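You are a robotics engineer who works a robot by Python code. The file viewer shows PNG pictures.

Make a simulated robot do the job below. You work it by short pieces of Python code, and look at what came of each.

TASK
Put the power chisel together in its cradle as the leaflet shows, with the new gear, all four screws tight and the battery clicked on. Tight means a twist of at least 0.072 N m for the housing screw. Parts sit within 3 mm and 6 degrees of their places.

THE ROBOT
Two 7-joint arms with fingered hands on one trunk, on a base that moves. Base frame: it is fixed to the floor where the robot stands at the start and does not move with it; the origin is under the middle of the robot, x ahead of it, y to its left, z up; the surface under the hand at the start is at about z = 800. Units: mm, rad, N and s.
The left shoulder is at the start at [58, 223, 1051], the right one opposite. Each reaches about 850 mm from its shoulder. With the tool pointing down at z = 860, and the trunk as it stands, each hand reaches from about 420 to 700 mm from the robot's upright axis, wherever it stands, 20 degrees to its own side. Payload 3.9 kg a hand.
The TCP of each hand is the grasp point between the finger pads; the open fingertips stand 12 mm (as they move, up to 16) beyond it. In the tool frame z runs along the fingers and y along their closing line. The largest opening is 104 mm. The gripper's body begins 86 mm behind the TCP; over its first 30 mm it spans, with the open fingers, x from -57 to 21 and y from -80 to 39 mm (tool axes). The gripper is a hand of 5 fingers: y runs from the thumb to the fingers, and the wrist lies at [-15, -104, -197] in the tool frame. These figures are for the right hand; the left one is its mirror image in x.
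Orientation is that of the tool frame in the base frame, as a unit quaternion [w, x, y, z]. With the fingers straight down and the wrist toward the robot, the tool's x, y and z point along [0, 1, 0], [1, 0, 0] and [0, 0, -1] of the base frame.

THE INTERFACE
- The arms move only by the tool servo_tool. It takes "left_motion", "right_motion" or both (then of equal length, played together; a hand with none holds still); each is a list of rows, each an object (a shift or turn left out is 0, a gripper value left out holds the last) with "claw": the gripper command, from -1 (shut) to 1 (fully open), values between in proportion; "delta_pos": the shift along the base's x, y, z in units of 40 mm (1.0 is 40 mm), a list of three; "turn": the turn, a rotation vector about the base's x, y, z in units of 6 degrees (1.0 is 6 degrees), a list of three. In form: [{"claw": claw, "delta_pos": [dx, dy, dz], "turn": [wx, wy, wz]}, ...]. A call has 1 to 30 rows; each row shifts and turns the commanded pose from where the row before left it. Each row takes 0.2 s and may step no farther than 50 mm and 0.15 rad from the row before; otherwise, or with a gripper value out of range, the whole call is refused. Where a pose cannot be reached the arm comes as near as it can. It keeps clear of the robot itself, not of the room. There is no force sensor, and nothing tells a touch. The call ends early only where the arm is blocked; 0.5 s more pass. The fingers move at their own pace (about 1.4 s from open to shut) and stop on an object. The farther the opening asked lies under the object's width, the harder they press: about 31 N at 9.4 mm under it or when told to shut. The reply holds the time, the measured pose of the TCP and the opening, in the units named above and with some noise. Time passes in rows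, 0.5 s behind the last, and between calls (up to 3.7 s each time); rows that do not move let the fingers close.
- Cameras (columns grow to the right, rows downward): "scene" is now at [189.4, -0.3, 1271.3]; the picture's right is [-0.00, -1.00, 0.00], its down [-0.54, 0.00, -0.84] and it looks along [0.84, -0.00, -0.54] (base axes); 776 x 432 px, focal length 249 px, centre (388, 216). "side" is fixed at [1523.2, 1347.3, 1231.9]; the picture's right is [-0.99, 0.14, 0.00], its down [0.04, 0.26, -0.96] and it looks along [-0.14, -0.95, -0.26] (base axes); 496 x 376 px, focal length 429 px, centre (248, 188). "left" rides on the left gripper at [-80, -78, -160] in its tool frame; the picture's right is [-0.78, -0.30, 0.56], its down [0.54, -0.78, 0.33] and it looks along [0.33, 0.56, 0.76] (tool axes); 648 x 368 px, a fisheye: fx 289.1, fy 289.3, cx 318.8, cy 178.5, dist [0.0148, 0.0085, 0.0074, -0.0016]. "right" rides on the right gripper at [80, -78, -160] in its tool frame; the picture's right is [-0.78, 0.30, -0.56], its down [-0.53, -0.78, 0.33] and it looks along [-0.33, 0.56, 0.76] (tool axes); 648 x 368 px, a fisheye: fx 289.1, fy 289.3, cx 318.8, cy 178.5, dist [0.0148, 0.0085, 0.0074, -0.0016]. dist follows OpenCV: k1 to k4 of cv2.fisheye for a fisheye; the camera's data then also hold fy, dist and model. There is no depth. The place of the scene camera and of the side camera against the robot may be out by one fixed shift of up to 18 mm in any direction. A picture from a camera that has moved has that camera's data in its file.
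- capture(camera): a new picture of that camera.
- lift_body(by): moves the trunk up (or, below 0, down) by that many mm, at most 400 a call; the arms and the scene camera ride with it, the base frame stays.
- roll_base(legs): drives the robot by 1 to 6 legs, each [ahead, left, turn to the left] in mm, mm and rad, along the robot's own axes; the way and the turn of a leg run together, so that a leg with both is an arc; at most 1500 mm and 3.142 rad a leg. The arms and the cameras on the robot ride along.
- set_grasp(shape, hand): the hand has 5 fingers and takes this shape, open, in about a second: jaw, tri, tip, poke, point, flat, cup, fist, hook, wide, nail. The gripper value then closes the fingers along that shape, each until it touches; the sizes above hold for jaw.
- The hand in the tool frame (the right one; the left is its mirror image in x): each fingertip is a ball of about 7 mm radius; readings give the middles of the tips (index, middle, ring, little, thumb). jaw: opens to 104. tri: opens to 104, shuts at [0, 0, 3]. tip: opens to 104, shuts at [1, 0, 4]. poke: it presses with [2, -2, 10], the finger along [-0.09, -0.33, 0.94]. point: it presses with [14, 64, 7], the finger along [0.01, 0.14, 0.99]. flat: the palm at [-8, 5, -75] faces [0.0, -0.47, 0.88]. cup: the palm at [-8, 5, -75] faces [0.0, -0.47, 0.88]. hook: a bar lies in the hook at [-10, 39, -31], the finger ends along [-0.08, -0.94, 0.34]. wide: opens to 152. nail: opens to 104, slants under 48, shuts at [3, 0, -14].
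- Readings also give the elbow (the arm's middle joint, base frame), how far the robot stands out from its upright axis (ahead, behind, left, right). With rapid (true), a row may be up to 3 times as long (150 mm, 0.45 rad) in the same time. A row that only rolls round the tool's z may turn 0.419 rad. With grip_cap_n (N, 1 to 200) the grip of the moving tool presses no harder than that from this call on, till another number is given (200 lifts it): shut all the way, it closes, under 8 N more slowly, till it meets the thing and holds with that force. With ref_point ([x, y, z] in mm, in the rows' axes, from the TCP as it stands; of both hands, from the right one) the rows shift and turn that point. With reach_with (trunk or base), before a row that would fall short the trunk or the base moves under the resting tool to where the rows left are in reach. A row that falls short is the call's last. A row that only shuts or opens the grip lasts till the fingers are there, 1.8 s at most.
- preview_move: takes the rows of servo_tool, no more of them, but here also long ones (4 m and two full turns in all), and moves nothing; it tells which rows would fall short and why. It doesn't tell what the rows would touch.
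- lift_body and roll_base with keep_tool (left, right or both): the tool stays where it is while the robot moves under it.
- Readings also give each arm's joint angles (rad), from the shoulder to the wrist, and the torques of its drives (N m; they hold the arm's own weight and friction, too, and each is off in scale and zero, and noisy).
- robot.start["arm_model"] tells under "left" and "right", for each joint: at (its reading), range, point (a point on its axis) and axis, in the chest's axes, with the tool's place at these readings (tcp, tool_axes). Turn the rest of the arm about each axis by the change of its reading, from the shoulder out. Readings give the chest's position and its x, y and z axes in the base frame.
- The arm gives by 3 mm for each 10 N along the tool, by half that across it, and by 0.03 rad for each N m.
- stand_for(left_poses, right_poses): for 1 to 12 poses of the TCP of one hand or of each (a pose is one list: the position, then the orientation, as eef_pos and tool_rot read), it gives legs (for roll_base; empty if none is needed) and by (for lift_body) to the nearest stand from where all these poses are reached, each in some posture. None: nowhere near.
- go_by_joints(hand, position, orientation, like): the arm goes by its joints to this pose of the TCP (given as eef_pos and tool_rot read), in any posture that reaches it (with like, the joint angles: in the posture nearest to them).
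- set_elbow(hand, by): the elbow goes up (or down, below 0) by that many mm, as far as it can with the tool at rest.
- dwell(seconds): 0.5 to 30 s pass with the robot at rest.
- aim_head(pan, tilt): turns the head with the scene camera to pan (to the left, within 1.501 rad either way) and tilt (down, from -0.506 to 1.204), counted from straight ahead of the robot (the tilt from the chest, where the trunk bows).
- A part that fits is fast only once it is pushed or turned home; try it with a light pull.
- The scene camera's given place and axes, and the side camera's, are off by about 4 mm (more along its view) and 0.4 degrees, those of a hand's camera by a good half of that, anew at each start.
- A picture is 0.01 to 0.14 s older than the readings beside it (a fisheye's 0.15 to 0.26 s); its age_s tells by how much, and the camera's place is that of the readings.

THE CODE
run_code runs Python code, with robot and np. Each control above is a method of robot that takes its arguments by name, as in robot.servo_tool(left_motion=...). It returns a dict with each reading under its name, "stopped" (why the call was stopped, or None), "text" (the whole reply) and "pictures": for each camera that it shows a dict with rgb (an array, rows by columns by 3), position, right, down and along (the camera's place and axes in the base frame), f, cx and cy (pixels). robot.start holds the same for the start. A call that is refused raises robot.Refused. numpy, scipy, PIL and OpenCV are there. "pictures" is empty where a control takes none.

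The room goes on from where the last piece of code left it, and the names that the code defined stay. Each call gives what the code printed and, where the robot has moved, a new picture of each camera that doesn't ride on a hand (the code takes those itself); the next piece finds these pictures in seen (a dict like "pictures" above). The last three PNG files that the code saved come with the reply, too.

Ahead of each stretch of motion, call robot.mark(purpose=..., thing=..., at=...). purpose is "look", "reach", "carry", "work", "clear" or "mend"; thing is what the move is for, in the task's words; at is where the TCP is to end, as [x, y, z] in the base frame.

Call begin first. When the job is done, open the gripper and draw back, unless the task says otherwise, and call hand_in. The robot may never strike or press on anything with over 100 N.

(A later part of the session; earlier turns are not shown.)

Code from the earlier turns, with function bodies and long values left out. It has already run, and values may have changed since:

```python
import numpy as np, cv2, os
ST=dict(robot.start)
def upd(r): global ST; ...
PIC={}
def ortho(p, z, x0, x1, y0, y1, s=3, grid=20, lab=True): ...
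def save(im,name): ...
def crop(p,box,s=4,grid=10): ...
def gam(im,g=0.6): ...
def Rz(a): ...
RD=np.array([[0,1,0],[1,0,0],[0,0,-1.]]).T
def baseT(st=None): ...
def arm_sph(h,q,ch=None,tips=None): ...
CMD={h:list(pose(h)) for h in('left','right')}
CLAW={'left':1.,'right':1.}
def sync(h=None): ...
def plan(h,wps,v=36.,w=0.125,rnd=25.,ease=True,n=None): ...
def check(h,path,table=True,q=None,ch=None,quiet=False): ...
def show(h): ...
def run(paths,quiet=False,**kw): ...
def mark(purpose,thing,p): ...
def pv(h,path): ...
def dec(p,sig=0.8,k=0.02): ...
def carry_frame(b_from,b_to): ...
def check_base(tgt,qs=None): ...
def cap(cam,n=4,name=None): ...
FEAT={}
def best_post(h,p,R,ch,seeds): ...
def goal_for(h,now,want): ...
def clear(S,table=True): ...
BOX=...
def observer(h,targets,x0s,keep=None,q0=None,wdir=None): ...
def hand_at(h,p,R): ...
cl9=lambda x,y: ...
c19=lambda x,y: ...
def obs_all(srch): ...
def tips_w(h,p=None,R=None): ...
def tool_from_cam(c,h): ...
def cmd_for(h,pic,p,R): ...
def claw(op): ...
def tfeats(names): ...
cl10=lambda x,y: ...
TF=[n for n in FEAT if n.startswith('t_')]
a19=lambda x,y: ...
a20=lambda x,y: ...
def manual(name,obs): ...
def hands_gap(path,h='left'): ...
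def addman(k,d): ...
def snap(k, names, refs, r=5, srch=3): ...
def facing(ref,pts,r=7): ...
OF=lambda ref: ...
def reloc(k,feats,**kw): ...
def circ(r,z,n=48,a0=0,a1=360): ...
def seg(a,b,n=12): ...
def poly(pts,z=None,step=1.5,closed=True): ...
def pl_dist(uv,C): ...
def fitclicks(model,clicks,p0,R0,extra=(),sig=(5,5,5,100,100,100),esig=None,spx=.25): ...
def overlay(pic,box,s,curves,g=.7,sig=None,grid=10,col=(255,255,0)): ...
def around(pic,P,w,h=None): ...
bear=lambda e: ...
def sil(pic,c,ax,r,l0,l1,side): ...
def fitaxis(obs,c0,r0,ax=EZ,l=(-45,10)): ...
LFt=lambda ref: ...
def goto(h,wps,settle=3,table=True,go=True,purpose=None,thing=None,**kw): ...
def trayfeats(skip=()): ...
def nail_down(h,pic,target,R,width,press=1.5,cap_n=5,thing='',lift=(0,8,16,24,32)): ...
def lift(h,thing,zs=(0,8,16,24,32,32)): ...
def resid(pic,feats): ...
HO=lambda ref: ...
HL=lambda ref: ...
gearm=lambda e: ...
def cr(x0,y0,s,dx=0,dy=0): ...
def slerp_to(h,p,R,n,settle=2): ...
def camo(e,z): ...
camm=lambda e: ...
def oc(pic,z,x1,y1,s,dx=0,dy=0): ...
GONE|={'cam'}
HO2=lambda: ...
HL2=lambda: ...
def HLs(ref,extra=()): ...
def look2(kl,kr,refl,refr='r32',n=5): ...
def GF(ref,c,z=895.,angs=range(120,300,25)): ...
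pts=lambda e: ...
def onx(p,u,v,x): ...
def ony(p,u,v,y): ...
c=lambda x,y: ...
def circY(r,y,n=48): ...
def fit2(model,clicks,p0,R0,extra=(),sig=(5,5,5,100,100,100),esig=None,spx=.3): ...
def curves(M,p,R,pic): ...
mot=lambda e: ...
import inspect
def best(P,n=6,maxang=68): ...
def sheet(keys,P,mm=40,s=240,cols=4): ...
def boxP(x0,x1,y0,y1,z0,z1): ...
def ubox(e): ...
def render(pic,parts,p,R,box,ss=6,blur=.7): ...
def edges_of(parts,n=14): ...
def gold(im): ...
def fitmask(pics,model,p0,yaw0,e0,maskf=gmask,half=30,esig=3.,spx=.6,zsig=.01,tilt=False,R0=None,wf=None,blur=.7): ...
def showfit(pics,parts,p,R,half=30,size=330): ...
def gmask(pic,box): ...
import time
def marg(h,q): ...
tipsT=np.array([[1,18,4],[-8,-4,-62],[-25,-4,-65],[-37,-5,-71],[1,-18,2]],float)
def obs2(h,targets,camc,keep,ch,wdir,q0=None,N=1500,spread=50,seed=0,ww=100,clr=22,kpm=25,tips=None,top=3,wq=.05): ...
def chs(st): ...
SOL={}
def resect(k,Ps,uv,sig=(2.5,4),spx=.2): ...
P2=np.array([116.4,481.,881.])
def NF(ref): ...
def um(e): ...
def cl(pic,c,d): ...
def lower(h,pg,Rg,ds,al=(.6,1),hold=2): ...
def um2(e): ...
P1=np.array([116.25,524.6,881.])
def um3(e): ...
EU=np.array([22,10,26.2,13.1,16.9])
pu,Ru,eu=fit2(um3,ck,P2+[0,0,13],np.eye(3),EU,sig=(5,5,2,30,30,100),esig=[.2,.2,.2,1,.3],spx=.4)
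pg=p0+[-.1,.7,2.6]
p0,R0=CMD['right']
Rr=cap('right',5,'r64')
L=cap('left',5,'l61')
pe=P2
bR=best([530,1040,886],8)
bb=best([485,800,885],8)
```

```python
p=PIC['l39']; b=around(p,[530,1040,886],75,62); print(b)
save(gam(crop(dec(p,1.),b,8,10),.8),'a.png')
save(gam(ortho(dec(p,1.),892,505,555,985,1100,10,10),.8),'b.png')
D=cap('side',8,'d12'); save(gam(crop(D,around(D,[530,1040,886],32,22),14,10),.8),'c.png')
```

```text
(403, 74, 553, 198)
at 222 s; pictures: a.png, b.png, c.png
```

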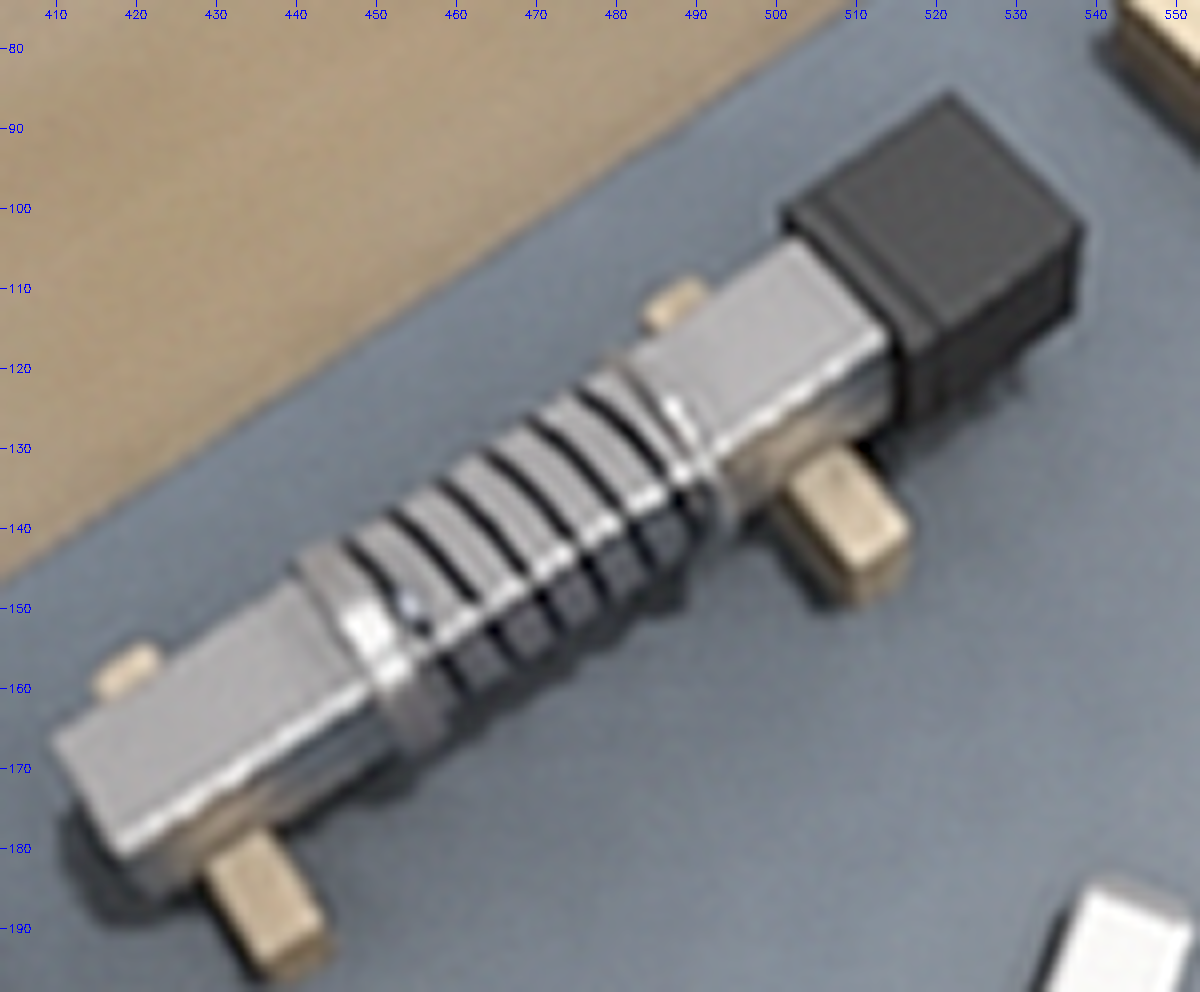

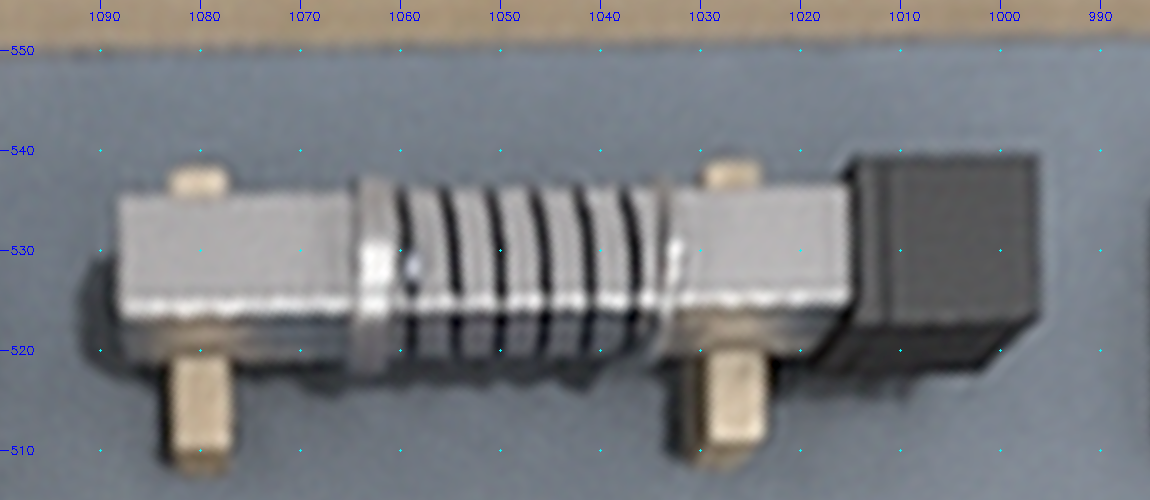

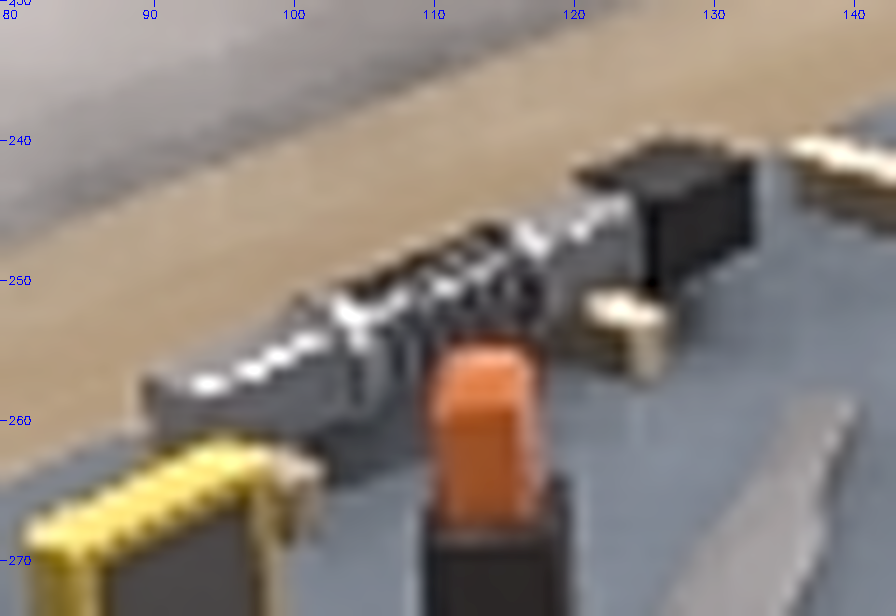

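```python
qL=np.array(ST['left_joint angles'])
seedsL=[qL,np.radians([89,8,-107,105,57,-100,135]),np.radians([100,40,-100,70,20,-50,100])]
PL={'ram':([530,1043,890],0),'pcb':([459,1173,900],0),'sw':([446,1101,905],-50),'fil':([486,1120,900],-86),'cap':([510,802,895],-20),'ter':([462,796,898],-96),
 'Pram':([116,499,908],0),'Ppcb':([137,748,912],0),'Pter':([110,766,910],0),'Pcap':([105,738,907],0),'Psw':([115,680,920],0),'Ph':([110,766,950],0)}
t0=time.time(); out=[]
for X in(-190,-240,-290):
  for Y in(860,930,1000):
    for hd in(-20,-35,-50):
        ch=chs((X,Y,hd)); m={}
        for k,(p,yw) in PL.items():
            m[k]=round(best_post('left',p,Rz(yw)@RD,ch,seedsL)[0])
            if m[k]<-20: break
        out.append((min(m.values()),X,Y,hd,m))
for o in sorted(out,key=lambda t:-t[0])[:8]: print(o)
print(time.time()-t0)
```

```text
(13, -240, 930, -50, {'ram': 57, 'pcb': 39, 'sw': 43, 'fil': 15, 'cap': 46, 'ter': 26, 'Pram': 20, 'Ppcb': 20, 'Pter': 15, 'Pcap': 18, 'Psw': 24, 'Ph': 13})
(9, -190, 930, -50, {'ram': 49, 'pcb': 33, 'sw': 36, 'fil': 27, 'cap': 58, 'ter': 45, 'Pram': 16, 'Ppcb': 15, 'Pter': 9, 'Pcap': 12, 'Psw': 18, 'Ph': 10})
(7, -190, 860, -35, {'ram': 59, 'pcb': 48, 'sw': 49, 'fil': 23, 'cap': 52, 'ter': 34, 'Pram': 10, 'Ppcb': 14, 'Pter': 10, 'Pcap': 15, 'Psw': 21, 'Ph': 7})
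(-99, -190, 860, -20, {'ram': 44, 'pcb': 58, 'sw': 51, 'fil': -6, 'cap': 32, 'ter': 0, 'Pram': -99})
(-99, -190, 860, -50, {'ram': 48, 'pcb': 29, 'sw': 31, 'fil': 24, 'cap': 52, 'ter': 44, 'Pram': 22, 'Ppcb': 5, 'Pter': -99})
(-99, -190, 930, -20, {'ram': 42, 'pcb': 54, 'sw': 55, 'fil': 9, 'cap': 17, 'ter': -99})
(-99, -190, 930, -35, {'ram': 59, 'pcb': 43, 'sw': 51, 'fil': 33, 'cap': 42, 'ter': 24, 'Pram': -99})
(-99, -190, 1000, -20, {'ram': 37, 'pcb': 53, 'sw': 56, 'fil': 14, 'cap': -99})
16.917492866516113
at 222 s; pictures: none, as the robot has not moved
```

```python
PL['fil2']=([486,1120,900],4); PL['ter2']=([462,796,898],-6); PL['Pter2']=([110,766,910],-90); PL['Pfil2']=([114,702,910],-90); PL['fil3']=([486,1120,900],94)
seedsL+= [np.radians([60,50,-80,125,80,-70,120])]
for st in[(-227.6,871,-35),(-270,880,-40),(-270,920,-45),(-260,950,-50),(-230,960,-60),(-250,1000,-60),(-300,900,-40)]:
    ch=chs(st); print(st,{k:round(best_post('left',p,Rz(yw)@RD,ch,seedsL)[0]) for k,(p,yw) in PL.items()})
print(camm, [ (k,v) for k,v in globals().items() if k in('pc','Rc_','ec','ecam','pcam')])
save(gam(ortho(dec(PIC['l57'],1.),906.5,90,142,500,585,12,10),.8),'a.png')
save(gam(ortho(dec(PIC['r55'],.8),906.5,90,142,500,585,12,10),.8),'b.png')
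```

```text
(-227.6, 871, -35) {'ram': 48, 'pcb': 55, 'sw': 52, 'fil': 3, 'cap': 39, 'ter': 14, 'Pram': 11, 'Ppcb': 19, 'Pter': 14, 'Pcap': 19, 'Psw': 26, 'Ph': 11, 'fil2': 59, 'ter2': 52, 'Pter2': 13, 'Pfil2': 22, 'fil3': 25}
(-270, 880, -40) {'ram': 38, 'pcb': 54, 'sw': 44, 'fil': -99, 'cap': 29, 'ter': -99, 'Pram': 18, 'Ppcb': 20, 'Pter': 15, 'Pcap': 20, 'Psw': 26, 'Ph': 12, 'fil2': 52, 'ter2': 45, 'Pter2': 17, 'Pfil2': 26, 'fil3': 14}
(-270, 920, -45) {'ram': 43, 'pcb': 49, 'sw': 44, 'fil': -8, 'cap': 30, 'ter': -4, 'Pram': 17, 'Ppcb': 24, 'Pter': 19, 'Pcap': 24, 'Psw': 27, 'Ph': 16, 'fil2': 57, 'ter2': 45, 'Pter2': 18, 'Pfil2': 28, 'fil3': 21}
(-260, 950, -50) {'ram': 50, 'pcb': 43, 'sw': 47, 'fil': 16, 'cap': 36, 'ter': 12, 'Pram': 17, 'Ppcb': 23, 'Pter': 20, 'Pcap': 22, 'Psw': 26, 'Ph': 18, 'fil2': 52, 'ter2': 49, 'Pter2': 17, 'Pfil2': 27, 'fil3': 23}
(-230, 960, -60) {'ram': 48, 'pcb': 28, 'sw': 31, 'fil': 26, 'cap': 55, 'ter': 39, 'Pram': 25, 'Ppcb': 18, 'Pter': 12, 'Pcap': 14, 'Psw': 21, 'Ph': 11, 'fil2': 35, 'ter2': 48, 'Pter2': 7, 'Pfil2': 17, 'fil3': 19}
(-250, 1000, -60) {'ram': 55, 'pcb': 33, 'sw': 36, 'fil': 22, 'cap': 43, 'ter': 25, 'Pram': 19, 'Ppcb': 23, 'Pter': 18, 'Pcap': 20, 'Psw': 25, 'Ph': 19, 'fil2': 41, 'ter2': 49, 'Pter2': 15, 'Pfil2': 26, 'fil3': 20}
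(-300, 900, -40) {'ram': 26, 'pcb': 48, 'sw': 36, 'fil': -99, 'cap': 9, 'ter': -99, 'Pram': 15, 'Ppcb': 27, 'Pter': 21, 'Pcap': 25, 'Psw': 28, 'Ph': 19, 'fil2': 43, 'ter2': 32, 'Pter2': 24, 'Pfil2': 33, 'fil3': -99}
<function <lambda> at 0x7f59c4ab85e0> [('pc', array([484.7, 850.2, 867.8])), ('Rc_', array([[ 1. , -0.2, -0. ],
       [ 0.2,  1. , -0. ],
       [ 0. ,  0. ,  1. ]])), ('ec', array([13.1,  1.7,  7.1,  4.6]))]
at 222 s; pictures: a.png, b.png
```

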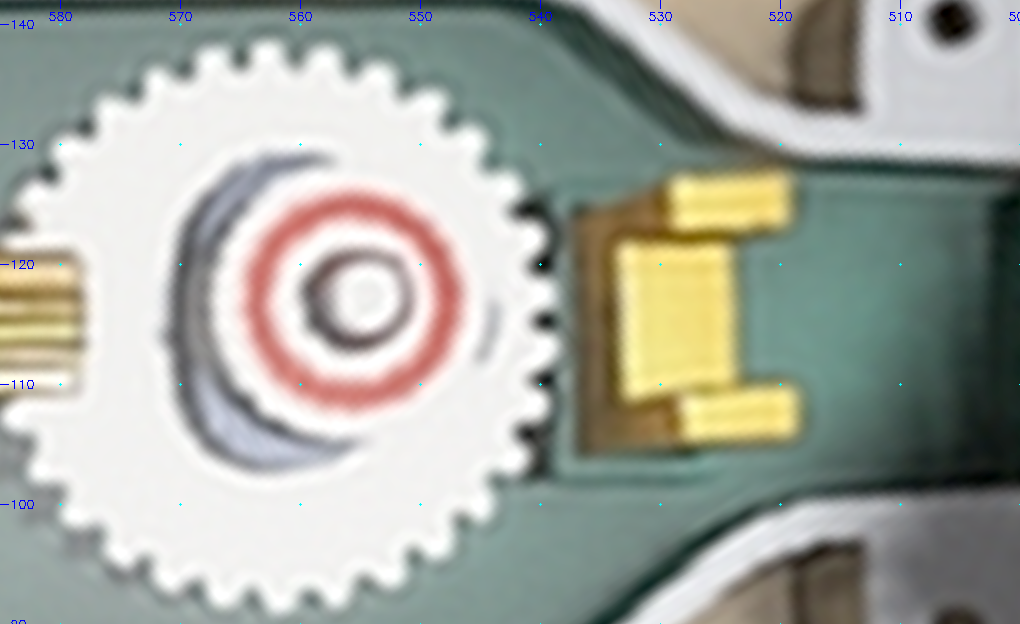

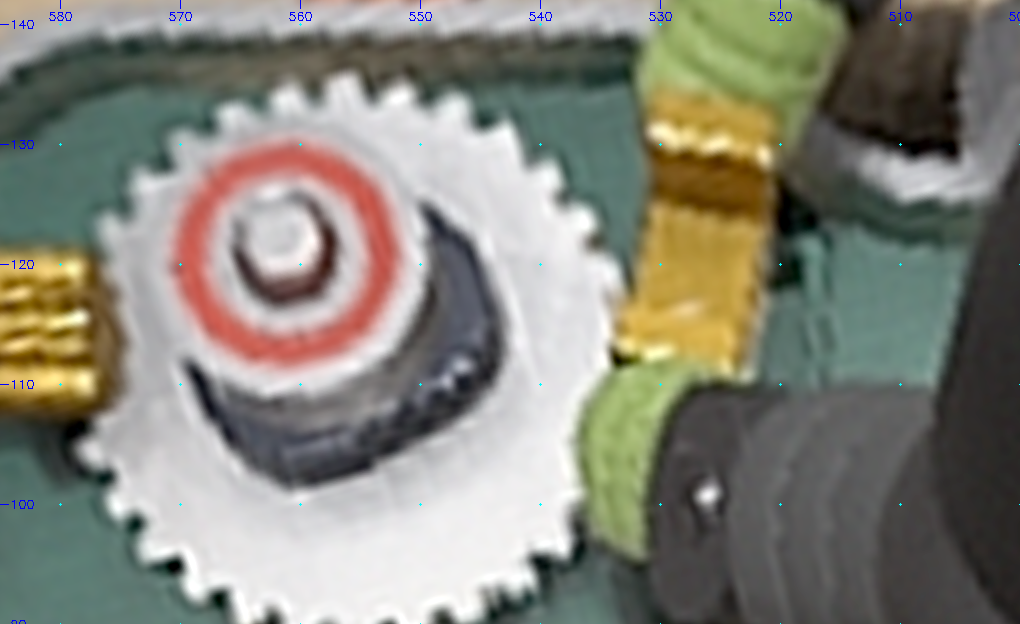

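```python
src=inspect.getsource(obs2).replace('wq=.05):','wq=.05,occ=None):').replace("        base=d.mean()","        if occ is not None:\n            u=v/d[:,None]; w=occ[None,:,:3]-c['position']; s=np.clip((w*u[:,None,:]).sum(2),0,d[:,None]-4); pen+=4*np.maximum(occ[None,:,3]+2-np.linalg.norm(w-s[...,None]*u[:,None,:],axis=2),0).max(1).sum()\n        base=d.mean()")
exec(src)
st3=(-265,925,-47); ch3=chs(st3)
def tipsL(w): return np.array([[-.3,w/2+5,4],[8,-3,-58],[25,-4,-65],[37,-5,-71],[0,-w/2-6,3]],float)
def leftS(p,R,w,ch):
    s=best_post('left',p,R,ch,seedsL); return arm_sph('left',s[1],ch,tipsL(w))
K1=leftS([116,498,909],RD,14,ch3); K1b=leftS([116,540,950],RD,14,ch3)
stack=np.array([[116,558,908,12.],[116,610,902,17],[116,630,902,17],[116,650,902,17]])
tg=np.array([[110,543,908],[108,524,907.2],[108,481,907.2],[110,452,908.]])
qR=np.array(ST['right_joint angles'])
for camc,wd in(([20,540,950],[.9,-.2,-.4]),([30,420,970],[.6,.5,-.6])):
    wd=np.array(wd)/np.linalg.norm(wd)
    o=obs2('right',tg,camc,np.vstack([K1,K1b]),ch3,wd,q0=np.radians([91,43,-129,83,-123,-29,-159]),clr=25,kpm=30,top=3,wq=.1,ww=60,occ=np.vstack([K1,stack]),tips=tipsT); SOL[tuple(camc)]=o
```

```text
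169 [188.6 396.5 919.1] [ -9.7 -58.8  -8. ] [ 88.  81.  85. 100.] 57 25.0 30 [  51.   17.  -64.   51. -143.  -22. -168.] [ 30.2 509.1 925.6]
178 [186.9 403.1 939.9] [-12.5 -57.9  -4. ] [ 97.  91.  95. 109.] 58 30.0 30 [  52.   20.  -64.   57. -147.  -18. -169.] [ 25.  510.7 942.3]
214 [ 44.  407.3 901.1] [-20.8 -16.6  -1.8] [198. 197. 204. 215.] 0 26.0 30 [  64.   42.  -82.   94. -149.   33. -157.] [-69.  535.7 993.5]
130 [208.7 420.3 956.9] [  1.2 -65.1   5.5] [112. 102.  93. 100.] 0 25.0 30 [  71.   10. -114.   32. -115.  -52. -149.] [ 24.9 483.5 949.6]
132 [202.9 405.4 960.1] [ -9.7 -69.7   9.3] [113. 100.  86.  90.] 0 25.0 38 [  68.    8. -111.   25. -118.  -58. -157.] [ 23.9 472.2 924.1]
133 [205.9 431.5 957.4] [  3.6 -67.7   4.3] [107.  98.  94. 104.] 0 25.0 30 [  69.   11. -112.   34. -114.  -54. -150.] [ 22.3 494.  944.7]
at 222 s; pictures: none, as the robot has not moved
```

```python
st3=(-250,915,-46); ch3=chs(st3)
print({k:round(best_post('left',p,Rz(yw)@RD,ch3,seedsL)[0]) for k,(p,yw) in PL.items()})
K1=leftS([116,498,909],RD,14,ch3); K1b=leftS([116,540,950],RD,14,ch3)
wd=np.array([.85,.2,-.5]); wd/=np.linalg.norm(wd)
q00=np.radians([70,10,-110,40,-115,-50,-150])
OB1=obs2('right',tg,[5,480,950],np.vstack([K1,K1b]),ch3,wd,q0=q00,clr=28,kpm=42,top=4,wq=.1,ww=60,occ=np.vstack([K1,stack]),tips=tipsT)
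K2=np.vstack([leftS(p,RD,w,ch3) for p,w in(([137,748,912],3),([110,766,910],27),([105,738,907],15),([115,680,925],16),([114,702,912],30))])
tg2=np.array([[137,725,895],[137,770,895],[97,760,893],[124,760,893],[100,735,893],[108,673,895],[100,699,893.]])
wd=np.array([.75,.5,-.45]); wd/=np.linalg.norm(wd)
BOX['cradle']=([57,450,860],[174,805,892]); BOX['works']=([97,450,880],[135,665,920])
OB2=obs2('right',tg2,[10,640,950],K2,ch3,wd,q0=q00,clr=22,kpm=35,top=4,wq=.1,ww=60,occ=stack,tips=tipsT)
```

```text
{'ram': 51, 'pcb': 45, 'sw': 45, 'fil': 12, 'cap': 40, 'ter': 17, 'Pram': 18, 'Ppcb': 21, 'Pter': 16, 'Pcap': 21, 'Psw': 25, 'Ph': 13, 'fil2': 53, 'ter2': 52, 'Pter2': 13, 'Pfil2': 23, 'fil3': 24}
127 [199.4 410.9 956.3] [  1.4 -67.2   5.3] [122. 111.  99. 103.] 0 28.0 42 [  70.   18. -110.   43. -115.  -52. -155.] [ 16.  474.  942.5]
146 [187.6 413.9 922.8] [ 18.5 -53.   -2.5] [147. 136. 123. 123.] 0 28.0 42 [  74.   19. -117.   45. -117.  -43. -132.] [  6.  462.3 972.9]
149 [165.5 403.7 910.4] [ -2.1 -40.8   6.8] [151. 142. 132. 134.] 0 29.0 42 [  81.   25. -121.   60. -119.  -27. -152.] [ -5.6 471.4 973.3]
186 [173.4 378.3 912. ] [-13.4 -58.   -8.2] [102.  93.  91. 101.] 62 28.0 43 [  43.   21.  -53.   59. -153.  -18. -169.] [ 19.1 496.7 915.1]
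191 [221.5 642.6 953.1] [ 23.2 -51.2  22.8] [178. 208. 184. 195. 167. 134. 144.] 0 22.0 36 [  79.   11. -118.   65. -120.  -39. -144.] [ 32.5 618.4 991.8]
201 [112.6 692.2 747.1] [ 62.7 -32.8 -41.1] [180. 195. 156. 179. 147. 146. 138.] 0 22.0 99 [  38.   19.  -96.   75.  -77.  -29. -157.] [-35.7 681.4 872.3]
210 [ 27.8 751.6 751.7] [ 74.1  11.5 -72.2] [175. 198. 161. 182. 148. 133. 132.] 0 22.0 88 [  68.   19. -129.   99.   -7.  -24. -157.] [-22.6 654.2 912.3]
266 [ 153.8  607.8 1003.5] [ 20.6 -69.6  34.7] [249. 281. 251. 266. 233. 197. 208.] 0 50.0 35 [  78.   21. -117.   68. -128.  -62. -151.] [-32.9 561.6 975. ]
at 222 s; pictures: none, as the robot has not moved
```

```python
Rc,tc=carry_frame(st3,baseT())
pl=Rc@np.array([505,1050,985.])+tc; Rl=Rc@RD
pr=Rc@(OB1[0]+[-130,40,25])+tc; Rrr=Rc@OB1[1]; print(pl,pr)
p0,R0=CMD['right']; p1=p0+[0,0,2.2]
sv=CMD['right'],CLAW['right']; CMD['right']=[p1,R0]; CLAW['right']=claw(34)
pathR=plan('right',[(p1+[0,-2,35],R0,None,16),(pr,Rrr,claw(12))]); CMD['right'],CLAW['right']=sv
pathL=plan('left',[(pl,Rl,None)],v=30)
qR2=check('right',pathR); qL2=check('left',pathL)
r=pv('right',[(p1,R0,claw(34))]+pathR); r=pv('left',pathL)
leg=check_base(st3,{'left':qL2,'right':qR2})
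```

```text
[ 347.5 1019.3  985. ] [189.4 295.7 981.3]
right 14 rows; ik err 0.0 q [  38.   43.  -58.   86. -159.  -29. -148.] {'leaf': (46.0, 16, 13), 'cradle': (8.0, 0, 0), 'works': (-8.0, 0, 0), 'table': (40.0, 0, 0)}
left 15 rows; ik err 0.0 q [ 116.   88. -123.   88.   61.  -59.   56.] {'leaf': (59.0, 0, 0)}
every row is in reach
every row is in reach
 base left {'red': (79.0, 16, 0)}
 base right {'leaf': (46.0, 16, 0), 'cradle': (64.0, 16, 12), 'works': (45.0, 16, 11), 'table': (50.0, 24, 0)}
 legs 615.0 405.0 max X -250.0 leg [-149.467, 291.383, -0.414]
at 222 s; pictures: scene, side
```

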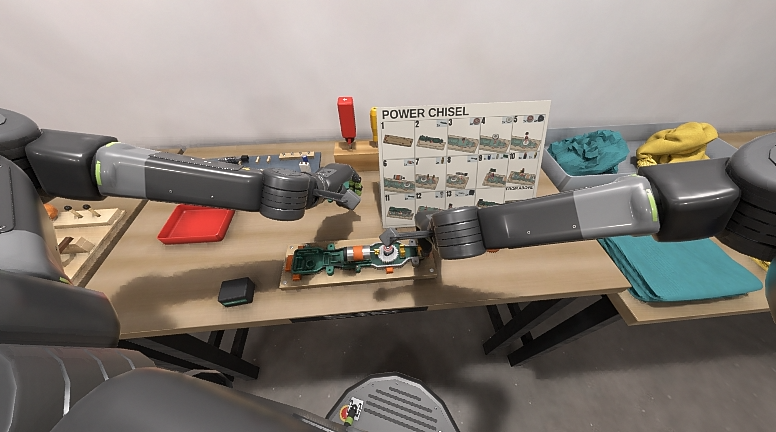

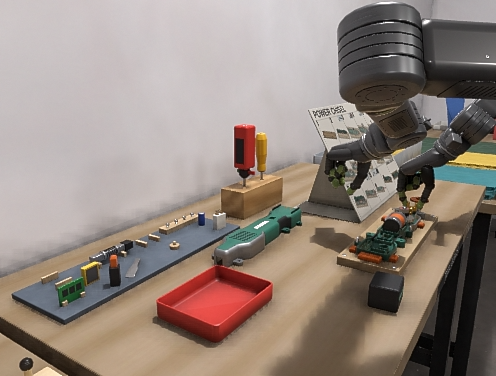

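```python
mark('clear','bushing',pr)
run({'right':[(p1,R0,-1),(p1,R0,claw(34))]+pathR[:4]},quiet=True,grip_cap_n=40)
L=cap('left',4,'l62'); reloc('l62',NF('l57'),srch=(4,2),sig=(2.5,4),spx=.1)
save(overlay(L,(530,175,640,290),7,[P1+edges_of(ubox(EU),8),P2+edges_of(ubox(EU),8)]),'a.png')
mark('reach','ram',[530,1043,890])
run({'right':pathR[4:],'left':pathL})
upd(robot.set_grasp(shape='tip',hand='left')); CLAW['left']=1.
leg=check_base(st3)
```

```text
localize 14 of 16 med 0.22 max 2.35 shift [-3.7  2.1 -0.4] mrad [-2.5 -4.   1.3]
right at [190.4 297.3 979.9] rot [ 15.  -66.1  26.3] err [ 1.   1.6 -1.4] [-0.31, -0.04, -0.08] open 10.6 q [  39.   43.  -60.   87. -155.  -29. -151.] elbow [-287.  119. 1028.] t 229.8
left at [ 348.5 1021.8  985.3] rot [-0.   0.3 23.3] err [1.  2.4 0.3] [-0.06, 0.25, -0.4] open 20.9 q [ 106.   88. -112.   87.   61.  -59.   54.] elbow [ -43. 1081. 1217.] t 229.8
 base left {'wall': (77.0, 1, 12)}
 base right {'leaf': (49.0, 16, 0), 'cradle': (69.0, 16, 12), 'works': (47.0, 16, 11), 'table': (51.0, 24, 0)}
 legs 615.0 405.0 max X -250.0 leg [-149.467, 291.383, -0.414]
at 231 s; pictures: scene, side, a.png
```

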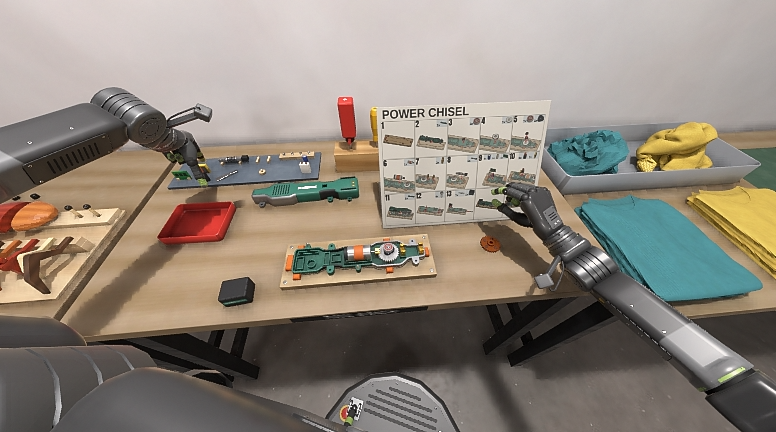

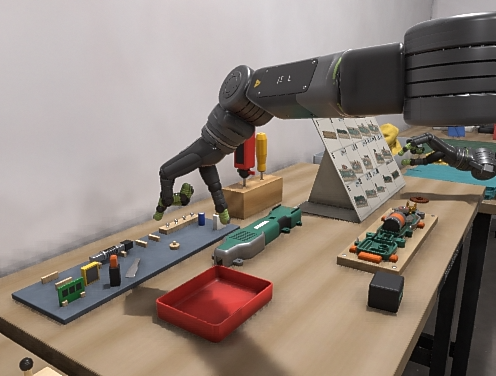

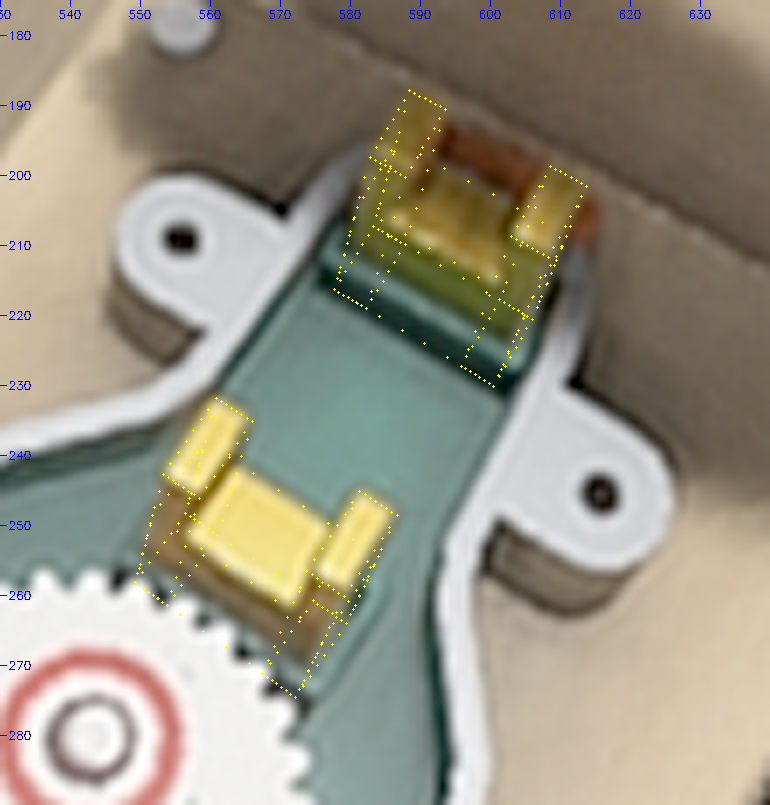

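```python
cap('left',4,'l63'); cap('scene',4,'s13')
r=upd(robot.roll_base(legs=[leg])); sync(); print(r['stopped'],baseT()); show('left'); show('right')
L=cap('left',5,'l64'); Rr=cap('right',5,'r65')
save(gam(crop(PIC['l63'],(0,0,648,368),2,20),.7),'a.png'); save(gam(crop(L,(0,0,648,368),2,20),.7),'b.png'); save(gam(crop(Rr,(0,0,648,368),2,20),.7),'c.png')
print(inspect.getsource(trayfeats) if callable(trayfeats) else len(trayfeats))
```

```text
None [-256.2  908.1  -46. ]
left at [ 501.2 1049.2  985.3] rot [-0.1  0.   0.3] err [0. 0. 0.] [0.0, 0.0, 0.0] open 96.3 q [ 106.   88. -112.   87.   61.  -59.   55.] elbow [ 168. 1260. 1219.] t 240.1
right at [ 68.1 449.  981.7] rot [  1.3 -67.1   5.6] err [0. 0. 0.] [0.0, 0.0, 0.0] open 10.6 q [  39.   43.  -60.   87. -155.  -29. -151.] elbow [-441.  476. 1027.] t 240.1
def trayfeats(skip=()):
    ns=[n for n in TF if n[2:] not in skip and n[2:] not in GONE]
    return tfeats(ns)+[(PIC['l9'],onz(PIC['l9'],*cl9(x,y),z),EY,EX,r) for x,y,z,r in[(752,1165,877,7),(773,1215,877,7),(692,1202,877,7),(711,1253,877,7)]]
at 246 s; pictures: scene, side, a.png, b.png, c.png
```

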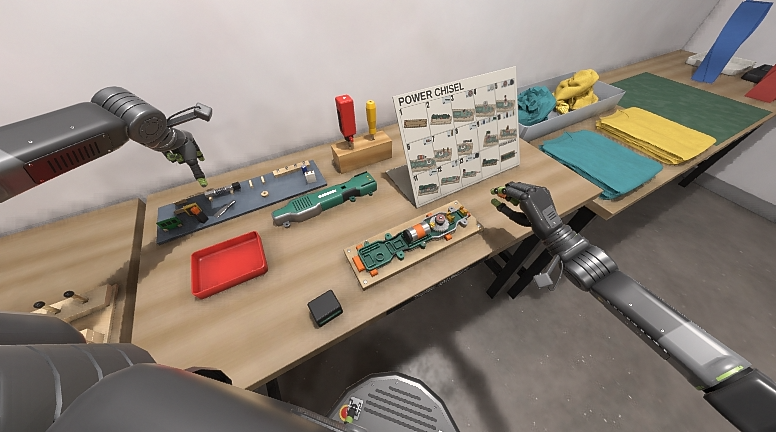

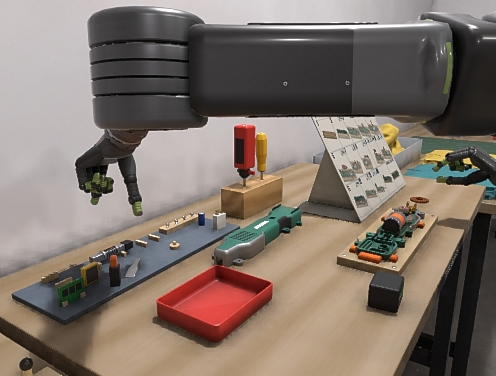

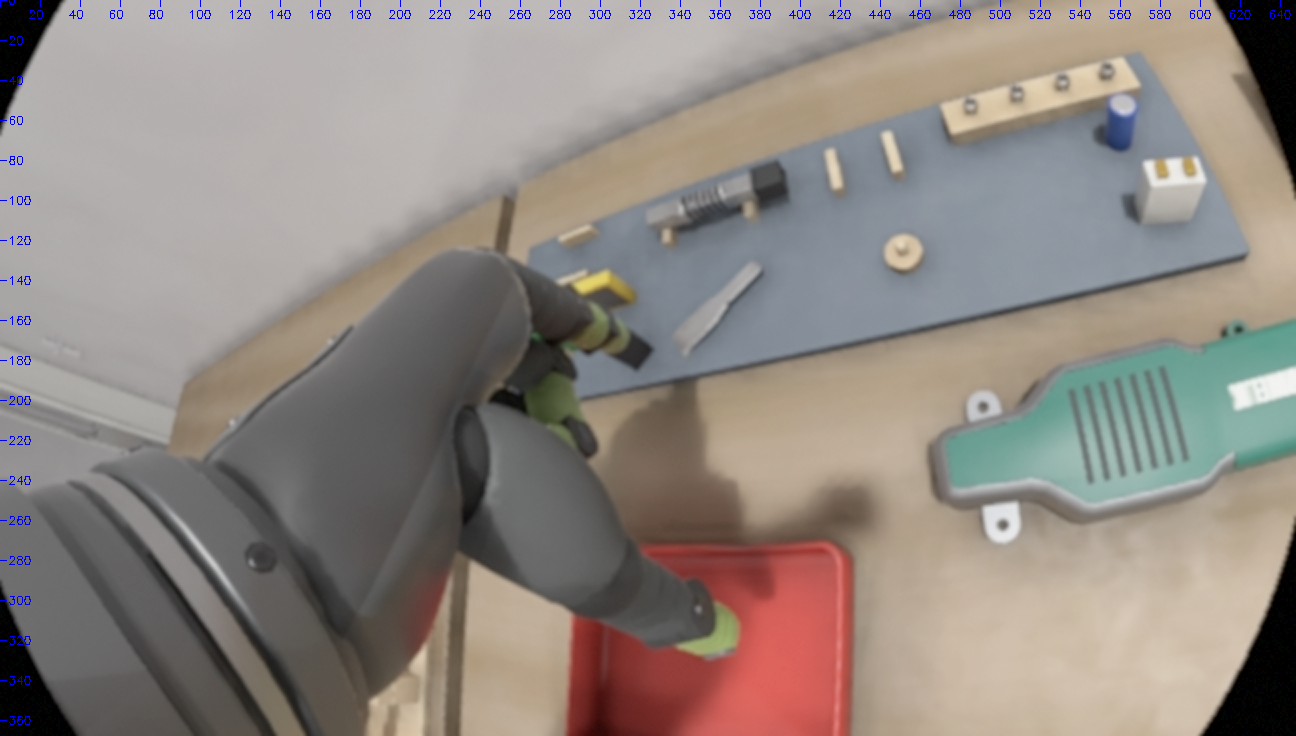

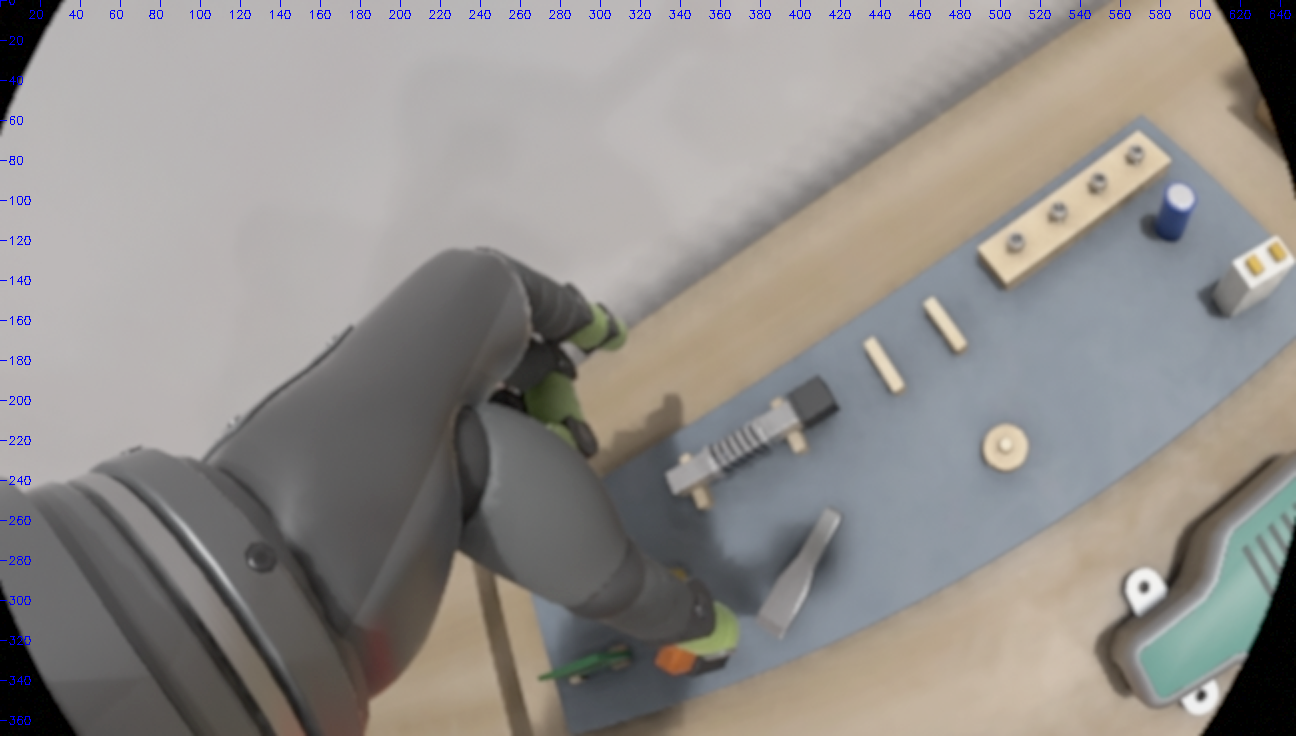

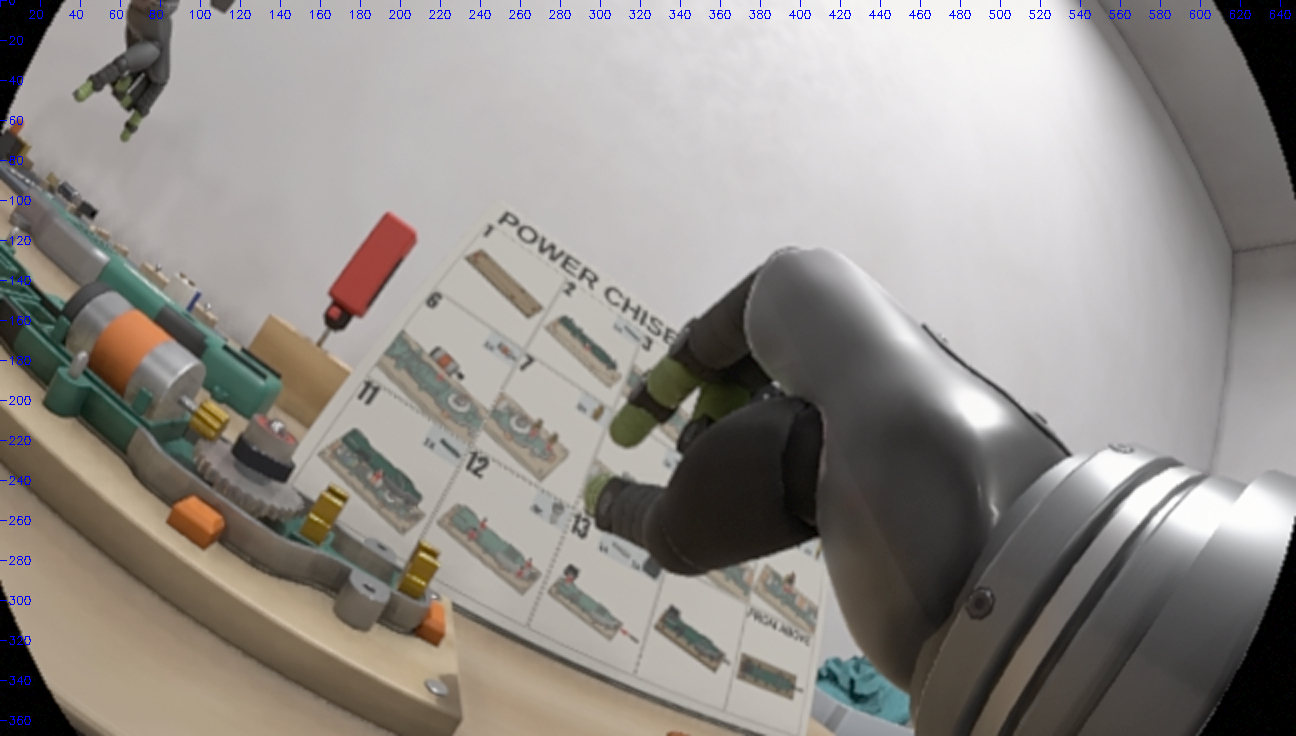

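```python
print([ (k,np.round(v['P'],1).tolist()) for k,v in FEAT.items() if k in TF], GONE)
GONE=set(GONE)|{'motor'} if isinstance(GONE,set) else GONE
for k in('l64','l63'):
    try: reloc(k,trayfeats(),srch=(6,3,2),sig=(2.5,3),spx=.2)
    except Exception as e: print(e)
b1=around(PIC['l64'],[530,1042,886],50,40); b2=around(PIC['l63'],[530,1042,886],45,28); print(b1,b2)
save(gam(crop(dec(PIC['l64'],1.),b1,11,10),.8),'a.png'); save(gam(crop(dec(PIC['l63'],1.),b2,12,10),.8),'b.png')
```

```text
[('t_b1', [531.4, 909.5, 874.0]), ('t_cam', [484.3, 850.3, 874.0]), ('t_rack1', [531.9, 893.3, 881.9]), ('t_rack2', [533.1, 778.5, 881.9]), ('t_rack3', [556.6, 778.3, 882.3]), ('t_rack4', [555.3, 894.0, 881.9]), ('t_c2', [570.5, 758.6, 867.8]), ('t_cap', [509.7, 801.9, 897.9]), ('t_term', [462.4, 795.9, 903.2]), ('t_s1', [544.2, 877.8, 887.4]), ('t_s2', [544.7, 850.1, 887.3]), ('t_s3', [544.9, 822.2, 887.4]), ('t_s4', [545.3, 794.4, 887.5])] {'b1', 'cam', 'gear'}
localize 12 of 15 med 0.3 max 0.97 shift [-0.8  1.3  2. ] mrad [-0.3 -0.1  0.7]
localize 5 of 15 med 0.24 max 0.43 shift [-1.  -0.7  1.3] mrad [-4.7 -1.1  3.1]
(326, 181, 426, 261) (311, 72, 401, 128)
at 246 s; pictures: a.png, b.png
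```

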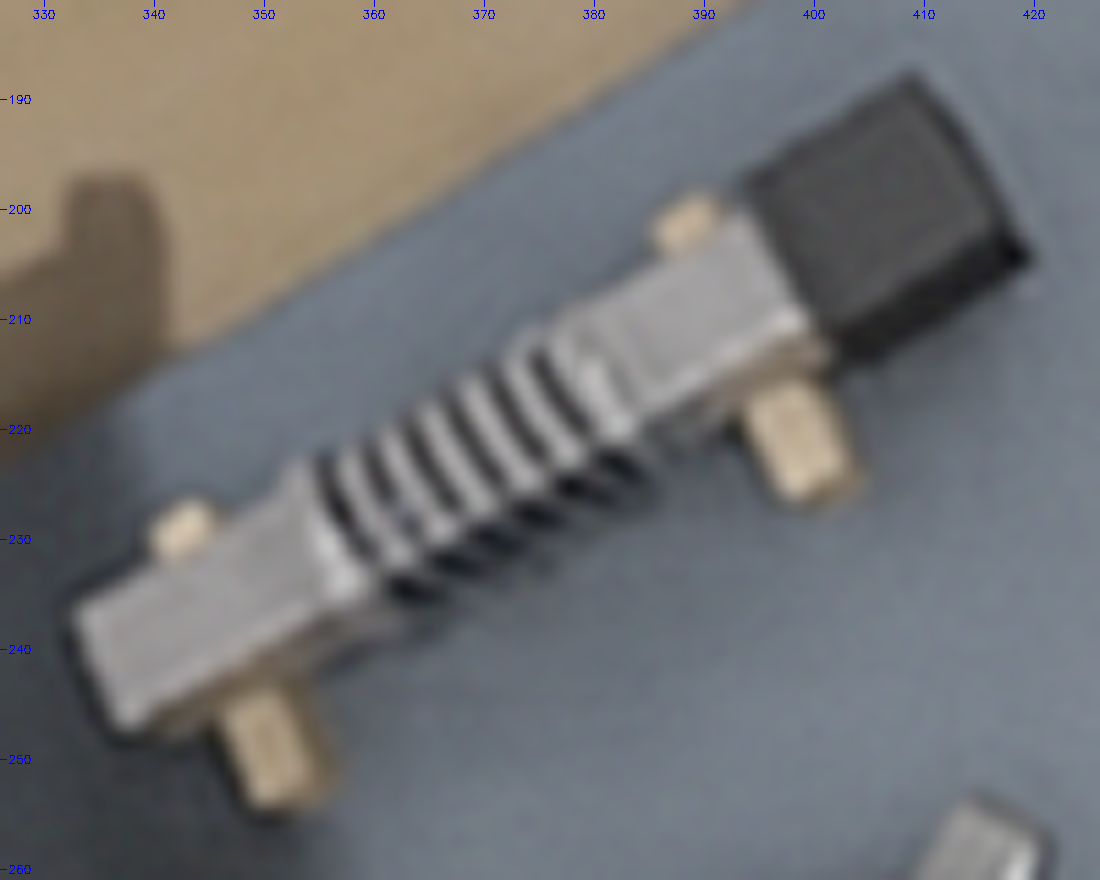

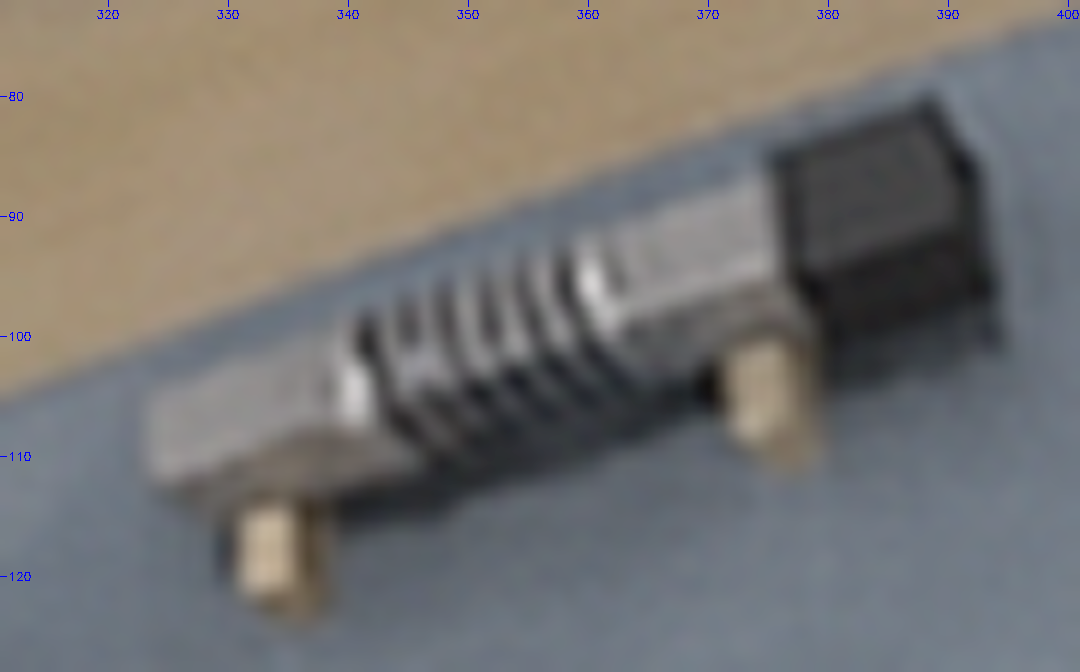

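```python
def ram(e):
    w,l1,l2,bw,bh=e; h=w/2; d={}
    for nx,sx in(('f',1),('n',-1)):
        d['rt'+nx]=np.array([sx*h,0,h]); d['rb'+nx]=np.array([sx*h,0,-h]); d['ft'+nx]=np.array([sx*h,-l1,h])
        d['Br'+nx]=np.array([sx*bw/2,-l1,bh/2]); d['Bf'+nx]=np.array([sx*bw/2,-l2,bh/2]); d['Bb'+nx]=np.array([sx*bw/2,-l2,-bh/2]); d['Bc'+nx]=np.array([sx*bw/2,-l1,-bh/2])
        d['et'+nx]=np.linspace([sx*h,2,h],[sx*h,-l1-2,h],12); d['eb'+nx]=np.linspace([sx*h,2,-h],[sx*h,-l1-2,-h],12)
    return d
ramb=lambda e:[boxP(-e[0]/2,e[0]/2,-e[1],0,-e[0]/2,e[0]/2),boxP(-e[3]/2,e[3]/2,-e[2],-e[1],-e[4]/2,e[4]/2)]
ck=cl(PIC['l39'],cr(403,74,8),dict(rtf=(50,740),rtn=(118,862),ftn=(892,335),Brf=(780,212),Bff=(950,90),Bfn=(1085,225),Brn=(912,358),Bbn=(1075,315),rbn=(152,902)))
ck+=cl(PIC['l64'],cr(326,181,11),dict(rtf=(68,612),rtn=(125,738),Brf=(738,182),Bff=(912,68),Bfn=(995,215),Bbn=(1035,262)))
ck+=cl(PIC['l63'],cr(311,72,12),dict(rtf=(143,392),rtn=(152,482),Brf=(765,152),Bff=(935,92),Bbn=(995,300)))
pr_,Rr_,er=fit2(ram,ck,np.array([530,1088,886.]),np.eye(3),[12,73,92,16,16],sig=(5,5,10,10,10,100),esig=[1,3,3,2,3],spx=.4)
save(np.hstack([overlay(PIC['l39'],(403,74,553,198),4,[pr_+edges_of(ramb(er))@Rr_.T]),overlay(PIC['l64'],(326,181,426,261),6.2,[pr_+edges_of(ramb(er))@Rr_.T])]),'a.png')
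```

```text
fit [529.85, 1088.31, 885.59] turn [ 0.1 -0.4  1.1] extra [12.0, 73.76, 92.26, 16.58, 12.74] sd [0.34, 0.18, 0.61] [0.4 0.6 0.2] rms [0.41, 0.44, 0.16, 0.44, 0.34, 0.07, 0.59, 0.21, 0.4, 1.26, 0.54, 0.48, 0.62, 1.27, 0.67, 0.24, 0.67, 0.27, 0.4, 0.19]
at 246 s; pictures: a.png
```

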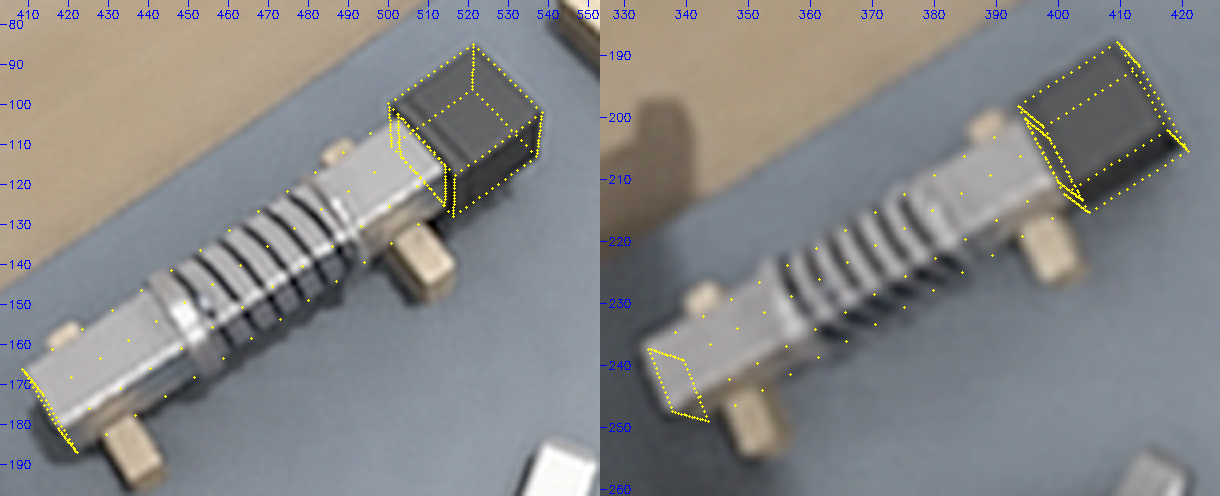

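```python
PINL=np.array([-.3,-1,3.5]); Rg=Rz(1.1)@RD
pc_=pr_+Rr_@[0,-44,.5]; pg=pc_-Rg@PINL; print(pg)
pathL=plan('left',[(pg+[0,0,40],Rg,claw(44)),(pg+[0,0,20],Rg,claw(36),12)],v=25); pathL+=[pathL[-1]]*4
pathR=plan('right',[(OB1[0]+[-14,0,4],OB1[1],None)],v=20)
check('left',pathL); check('right',pathR); r=pv('right',pathR)
mark('reach','ram',pg); run({'left':pathL,'right':pathR},grip_cap_n=40)
L=cap('left',5,'l65'); Rr=cap('right',5,'r66'); print(ST['left_fingertips'])
save(overlay(L,(280,170,420,290),7,[pr_+edges_of(ramb(er))@Rr_.T]),'a.png'); save(gam(crop(Rr,(0,0,648,368),2,20),.7),'b.png')
```

```text
[ 531.7 1044.6  889.5]
left 10 rows; ik err 0.0 q [  96.   79. -118.   75.   63.  -44.   61.] {'wall': (50.0, 1, 3), 'table': (39.0, 0, 5)}
right 8 rows; ik err 0.0 q [  54.   21.  -69.   48. -160.  -40. -142.] {'leaf': (43.0, 0, 7), 'cradle': (57.0, 18, 5), 'works': (35.0, 16, 2), 'table': (36.0, 24, 7)}
every row is in reach
left at [ 531.3 1046.5  909.5] rot [0.1 0.3 1.1] err [-0.4  1.9 -0. ] [0.14, 0.32, 0.03] open 32.8 q [  95.   80. -116.   75.   63.  -45.   60.] elbow [ 194. 1220. 1213.] t 250.8
right at [187.3 409.2 959.3] rot [  1.3 -67.    5.6] err [ 1.9 -1.6 -1. ] [-0.25, 0.19, 0.16] open 10.6 q [  58.   22.  -77.   49. -149.  -41. -147.] elbow [-300.  478. 1053.] t 250.8
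[[0.6, 24.5, 4.1], [8.4, -4.4, -46.6], [26.3, -7.6, -55.3], [36.2, -8.1, -60.5], [0.1, -26.0, 2.7]]
at 251 s; pictures: scene, side, a.png, b.png
```

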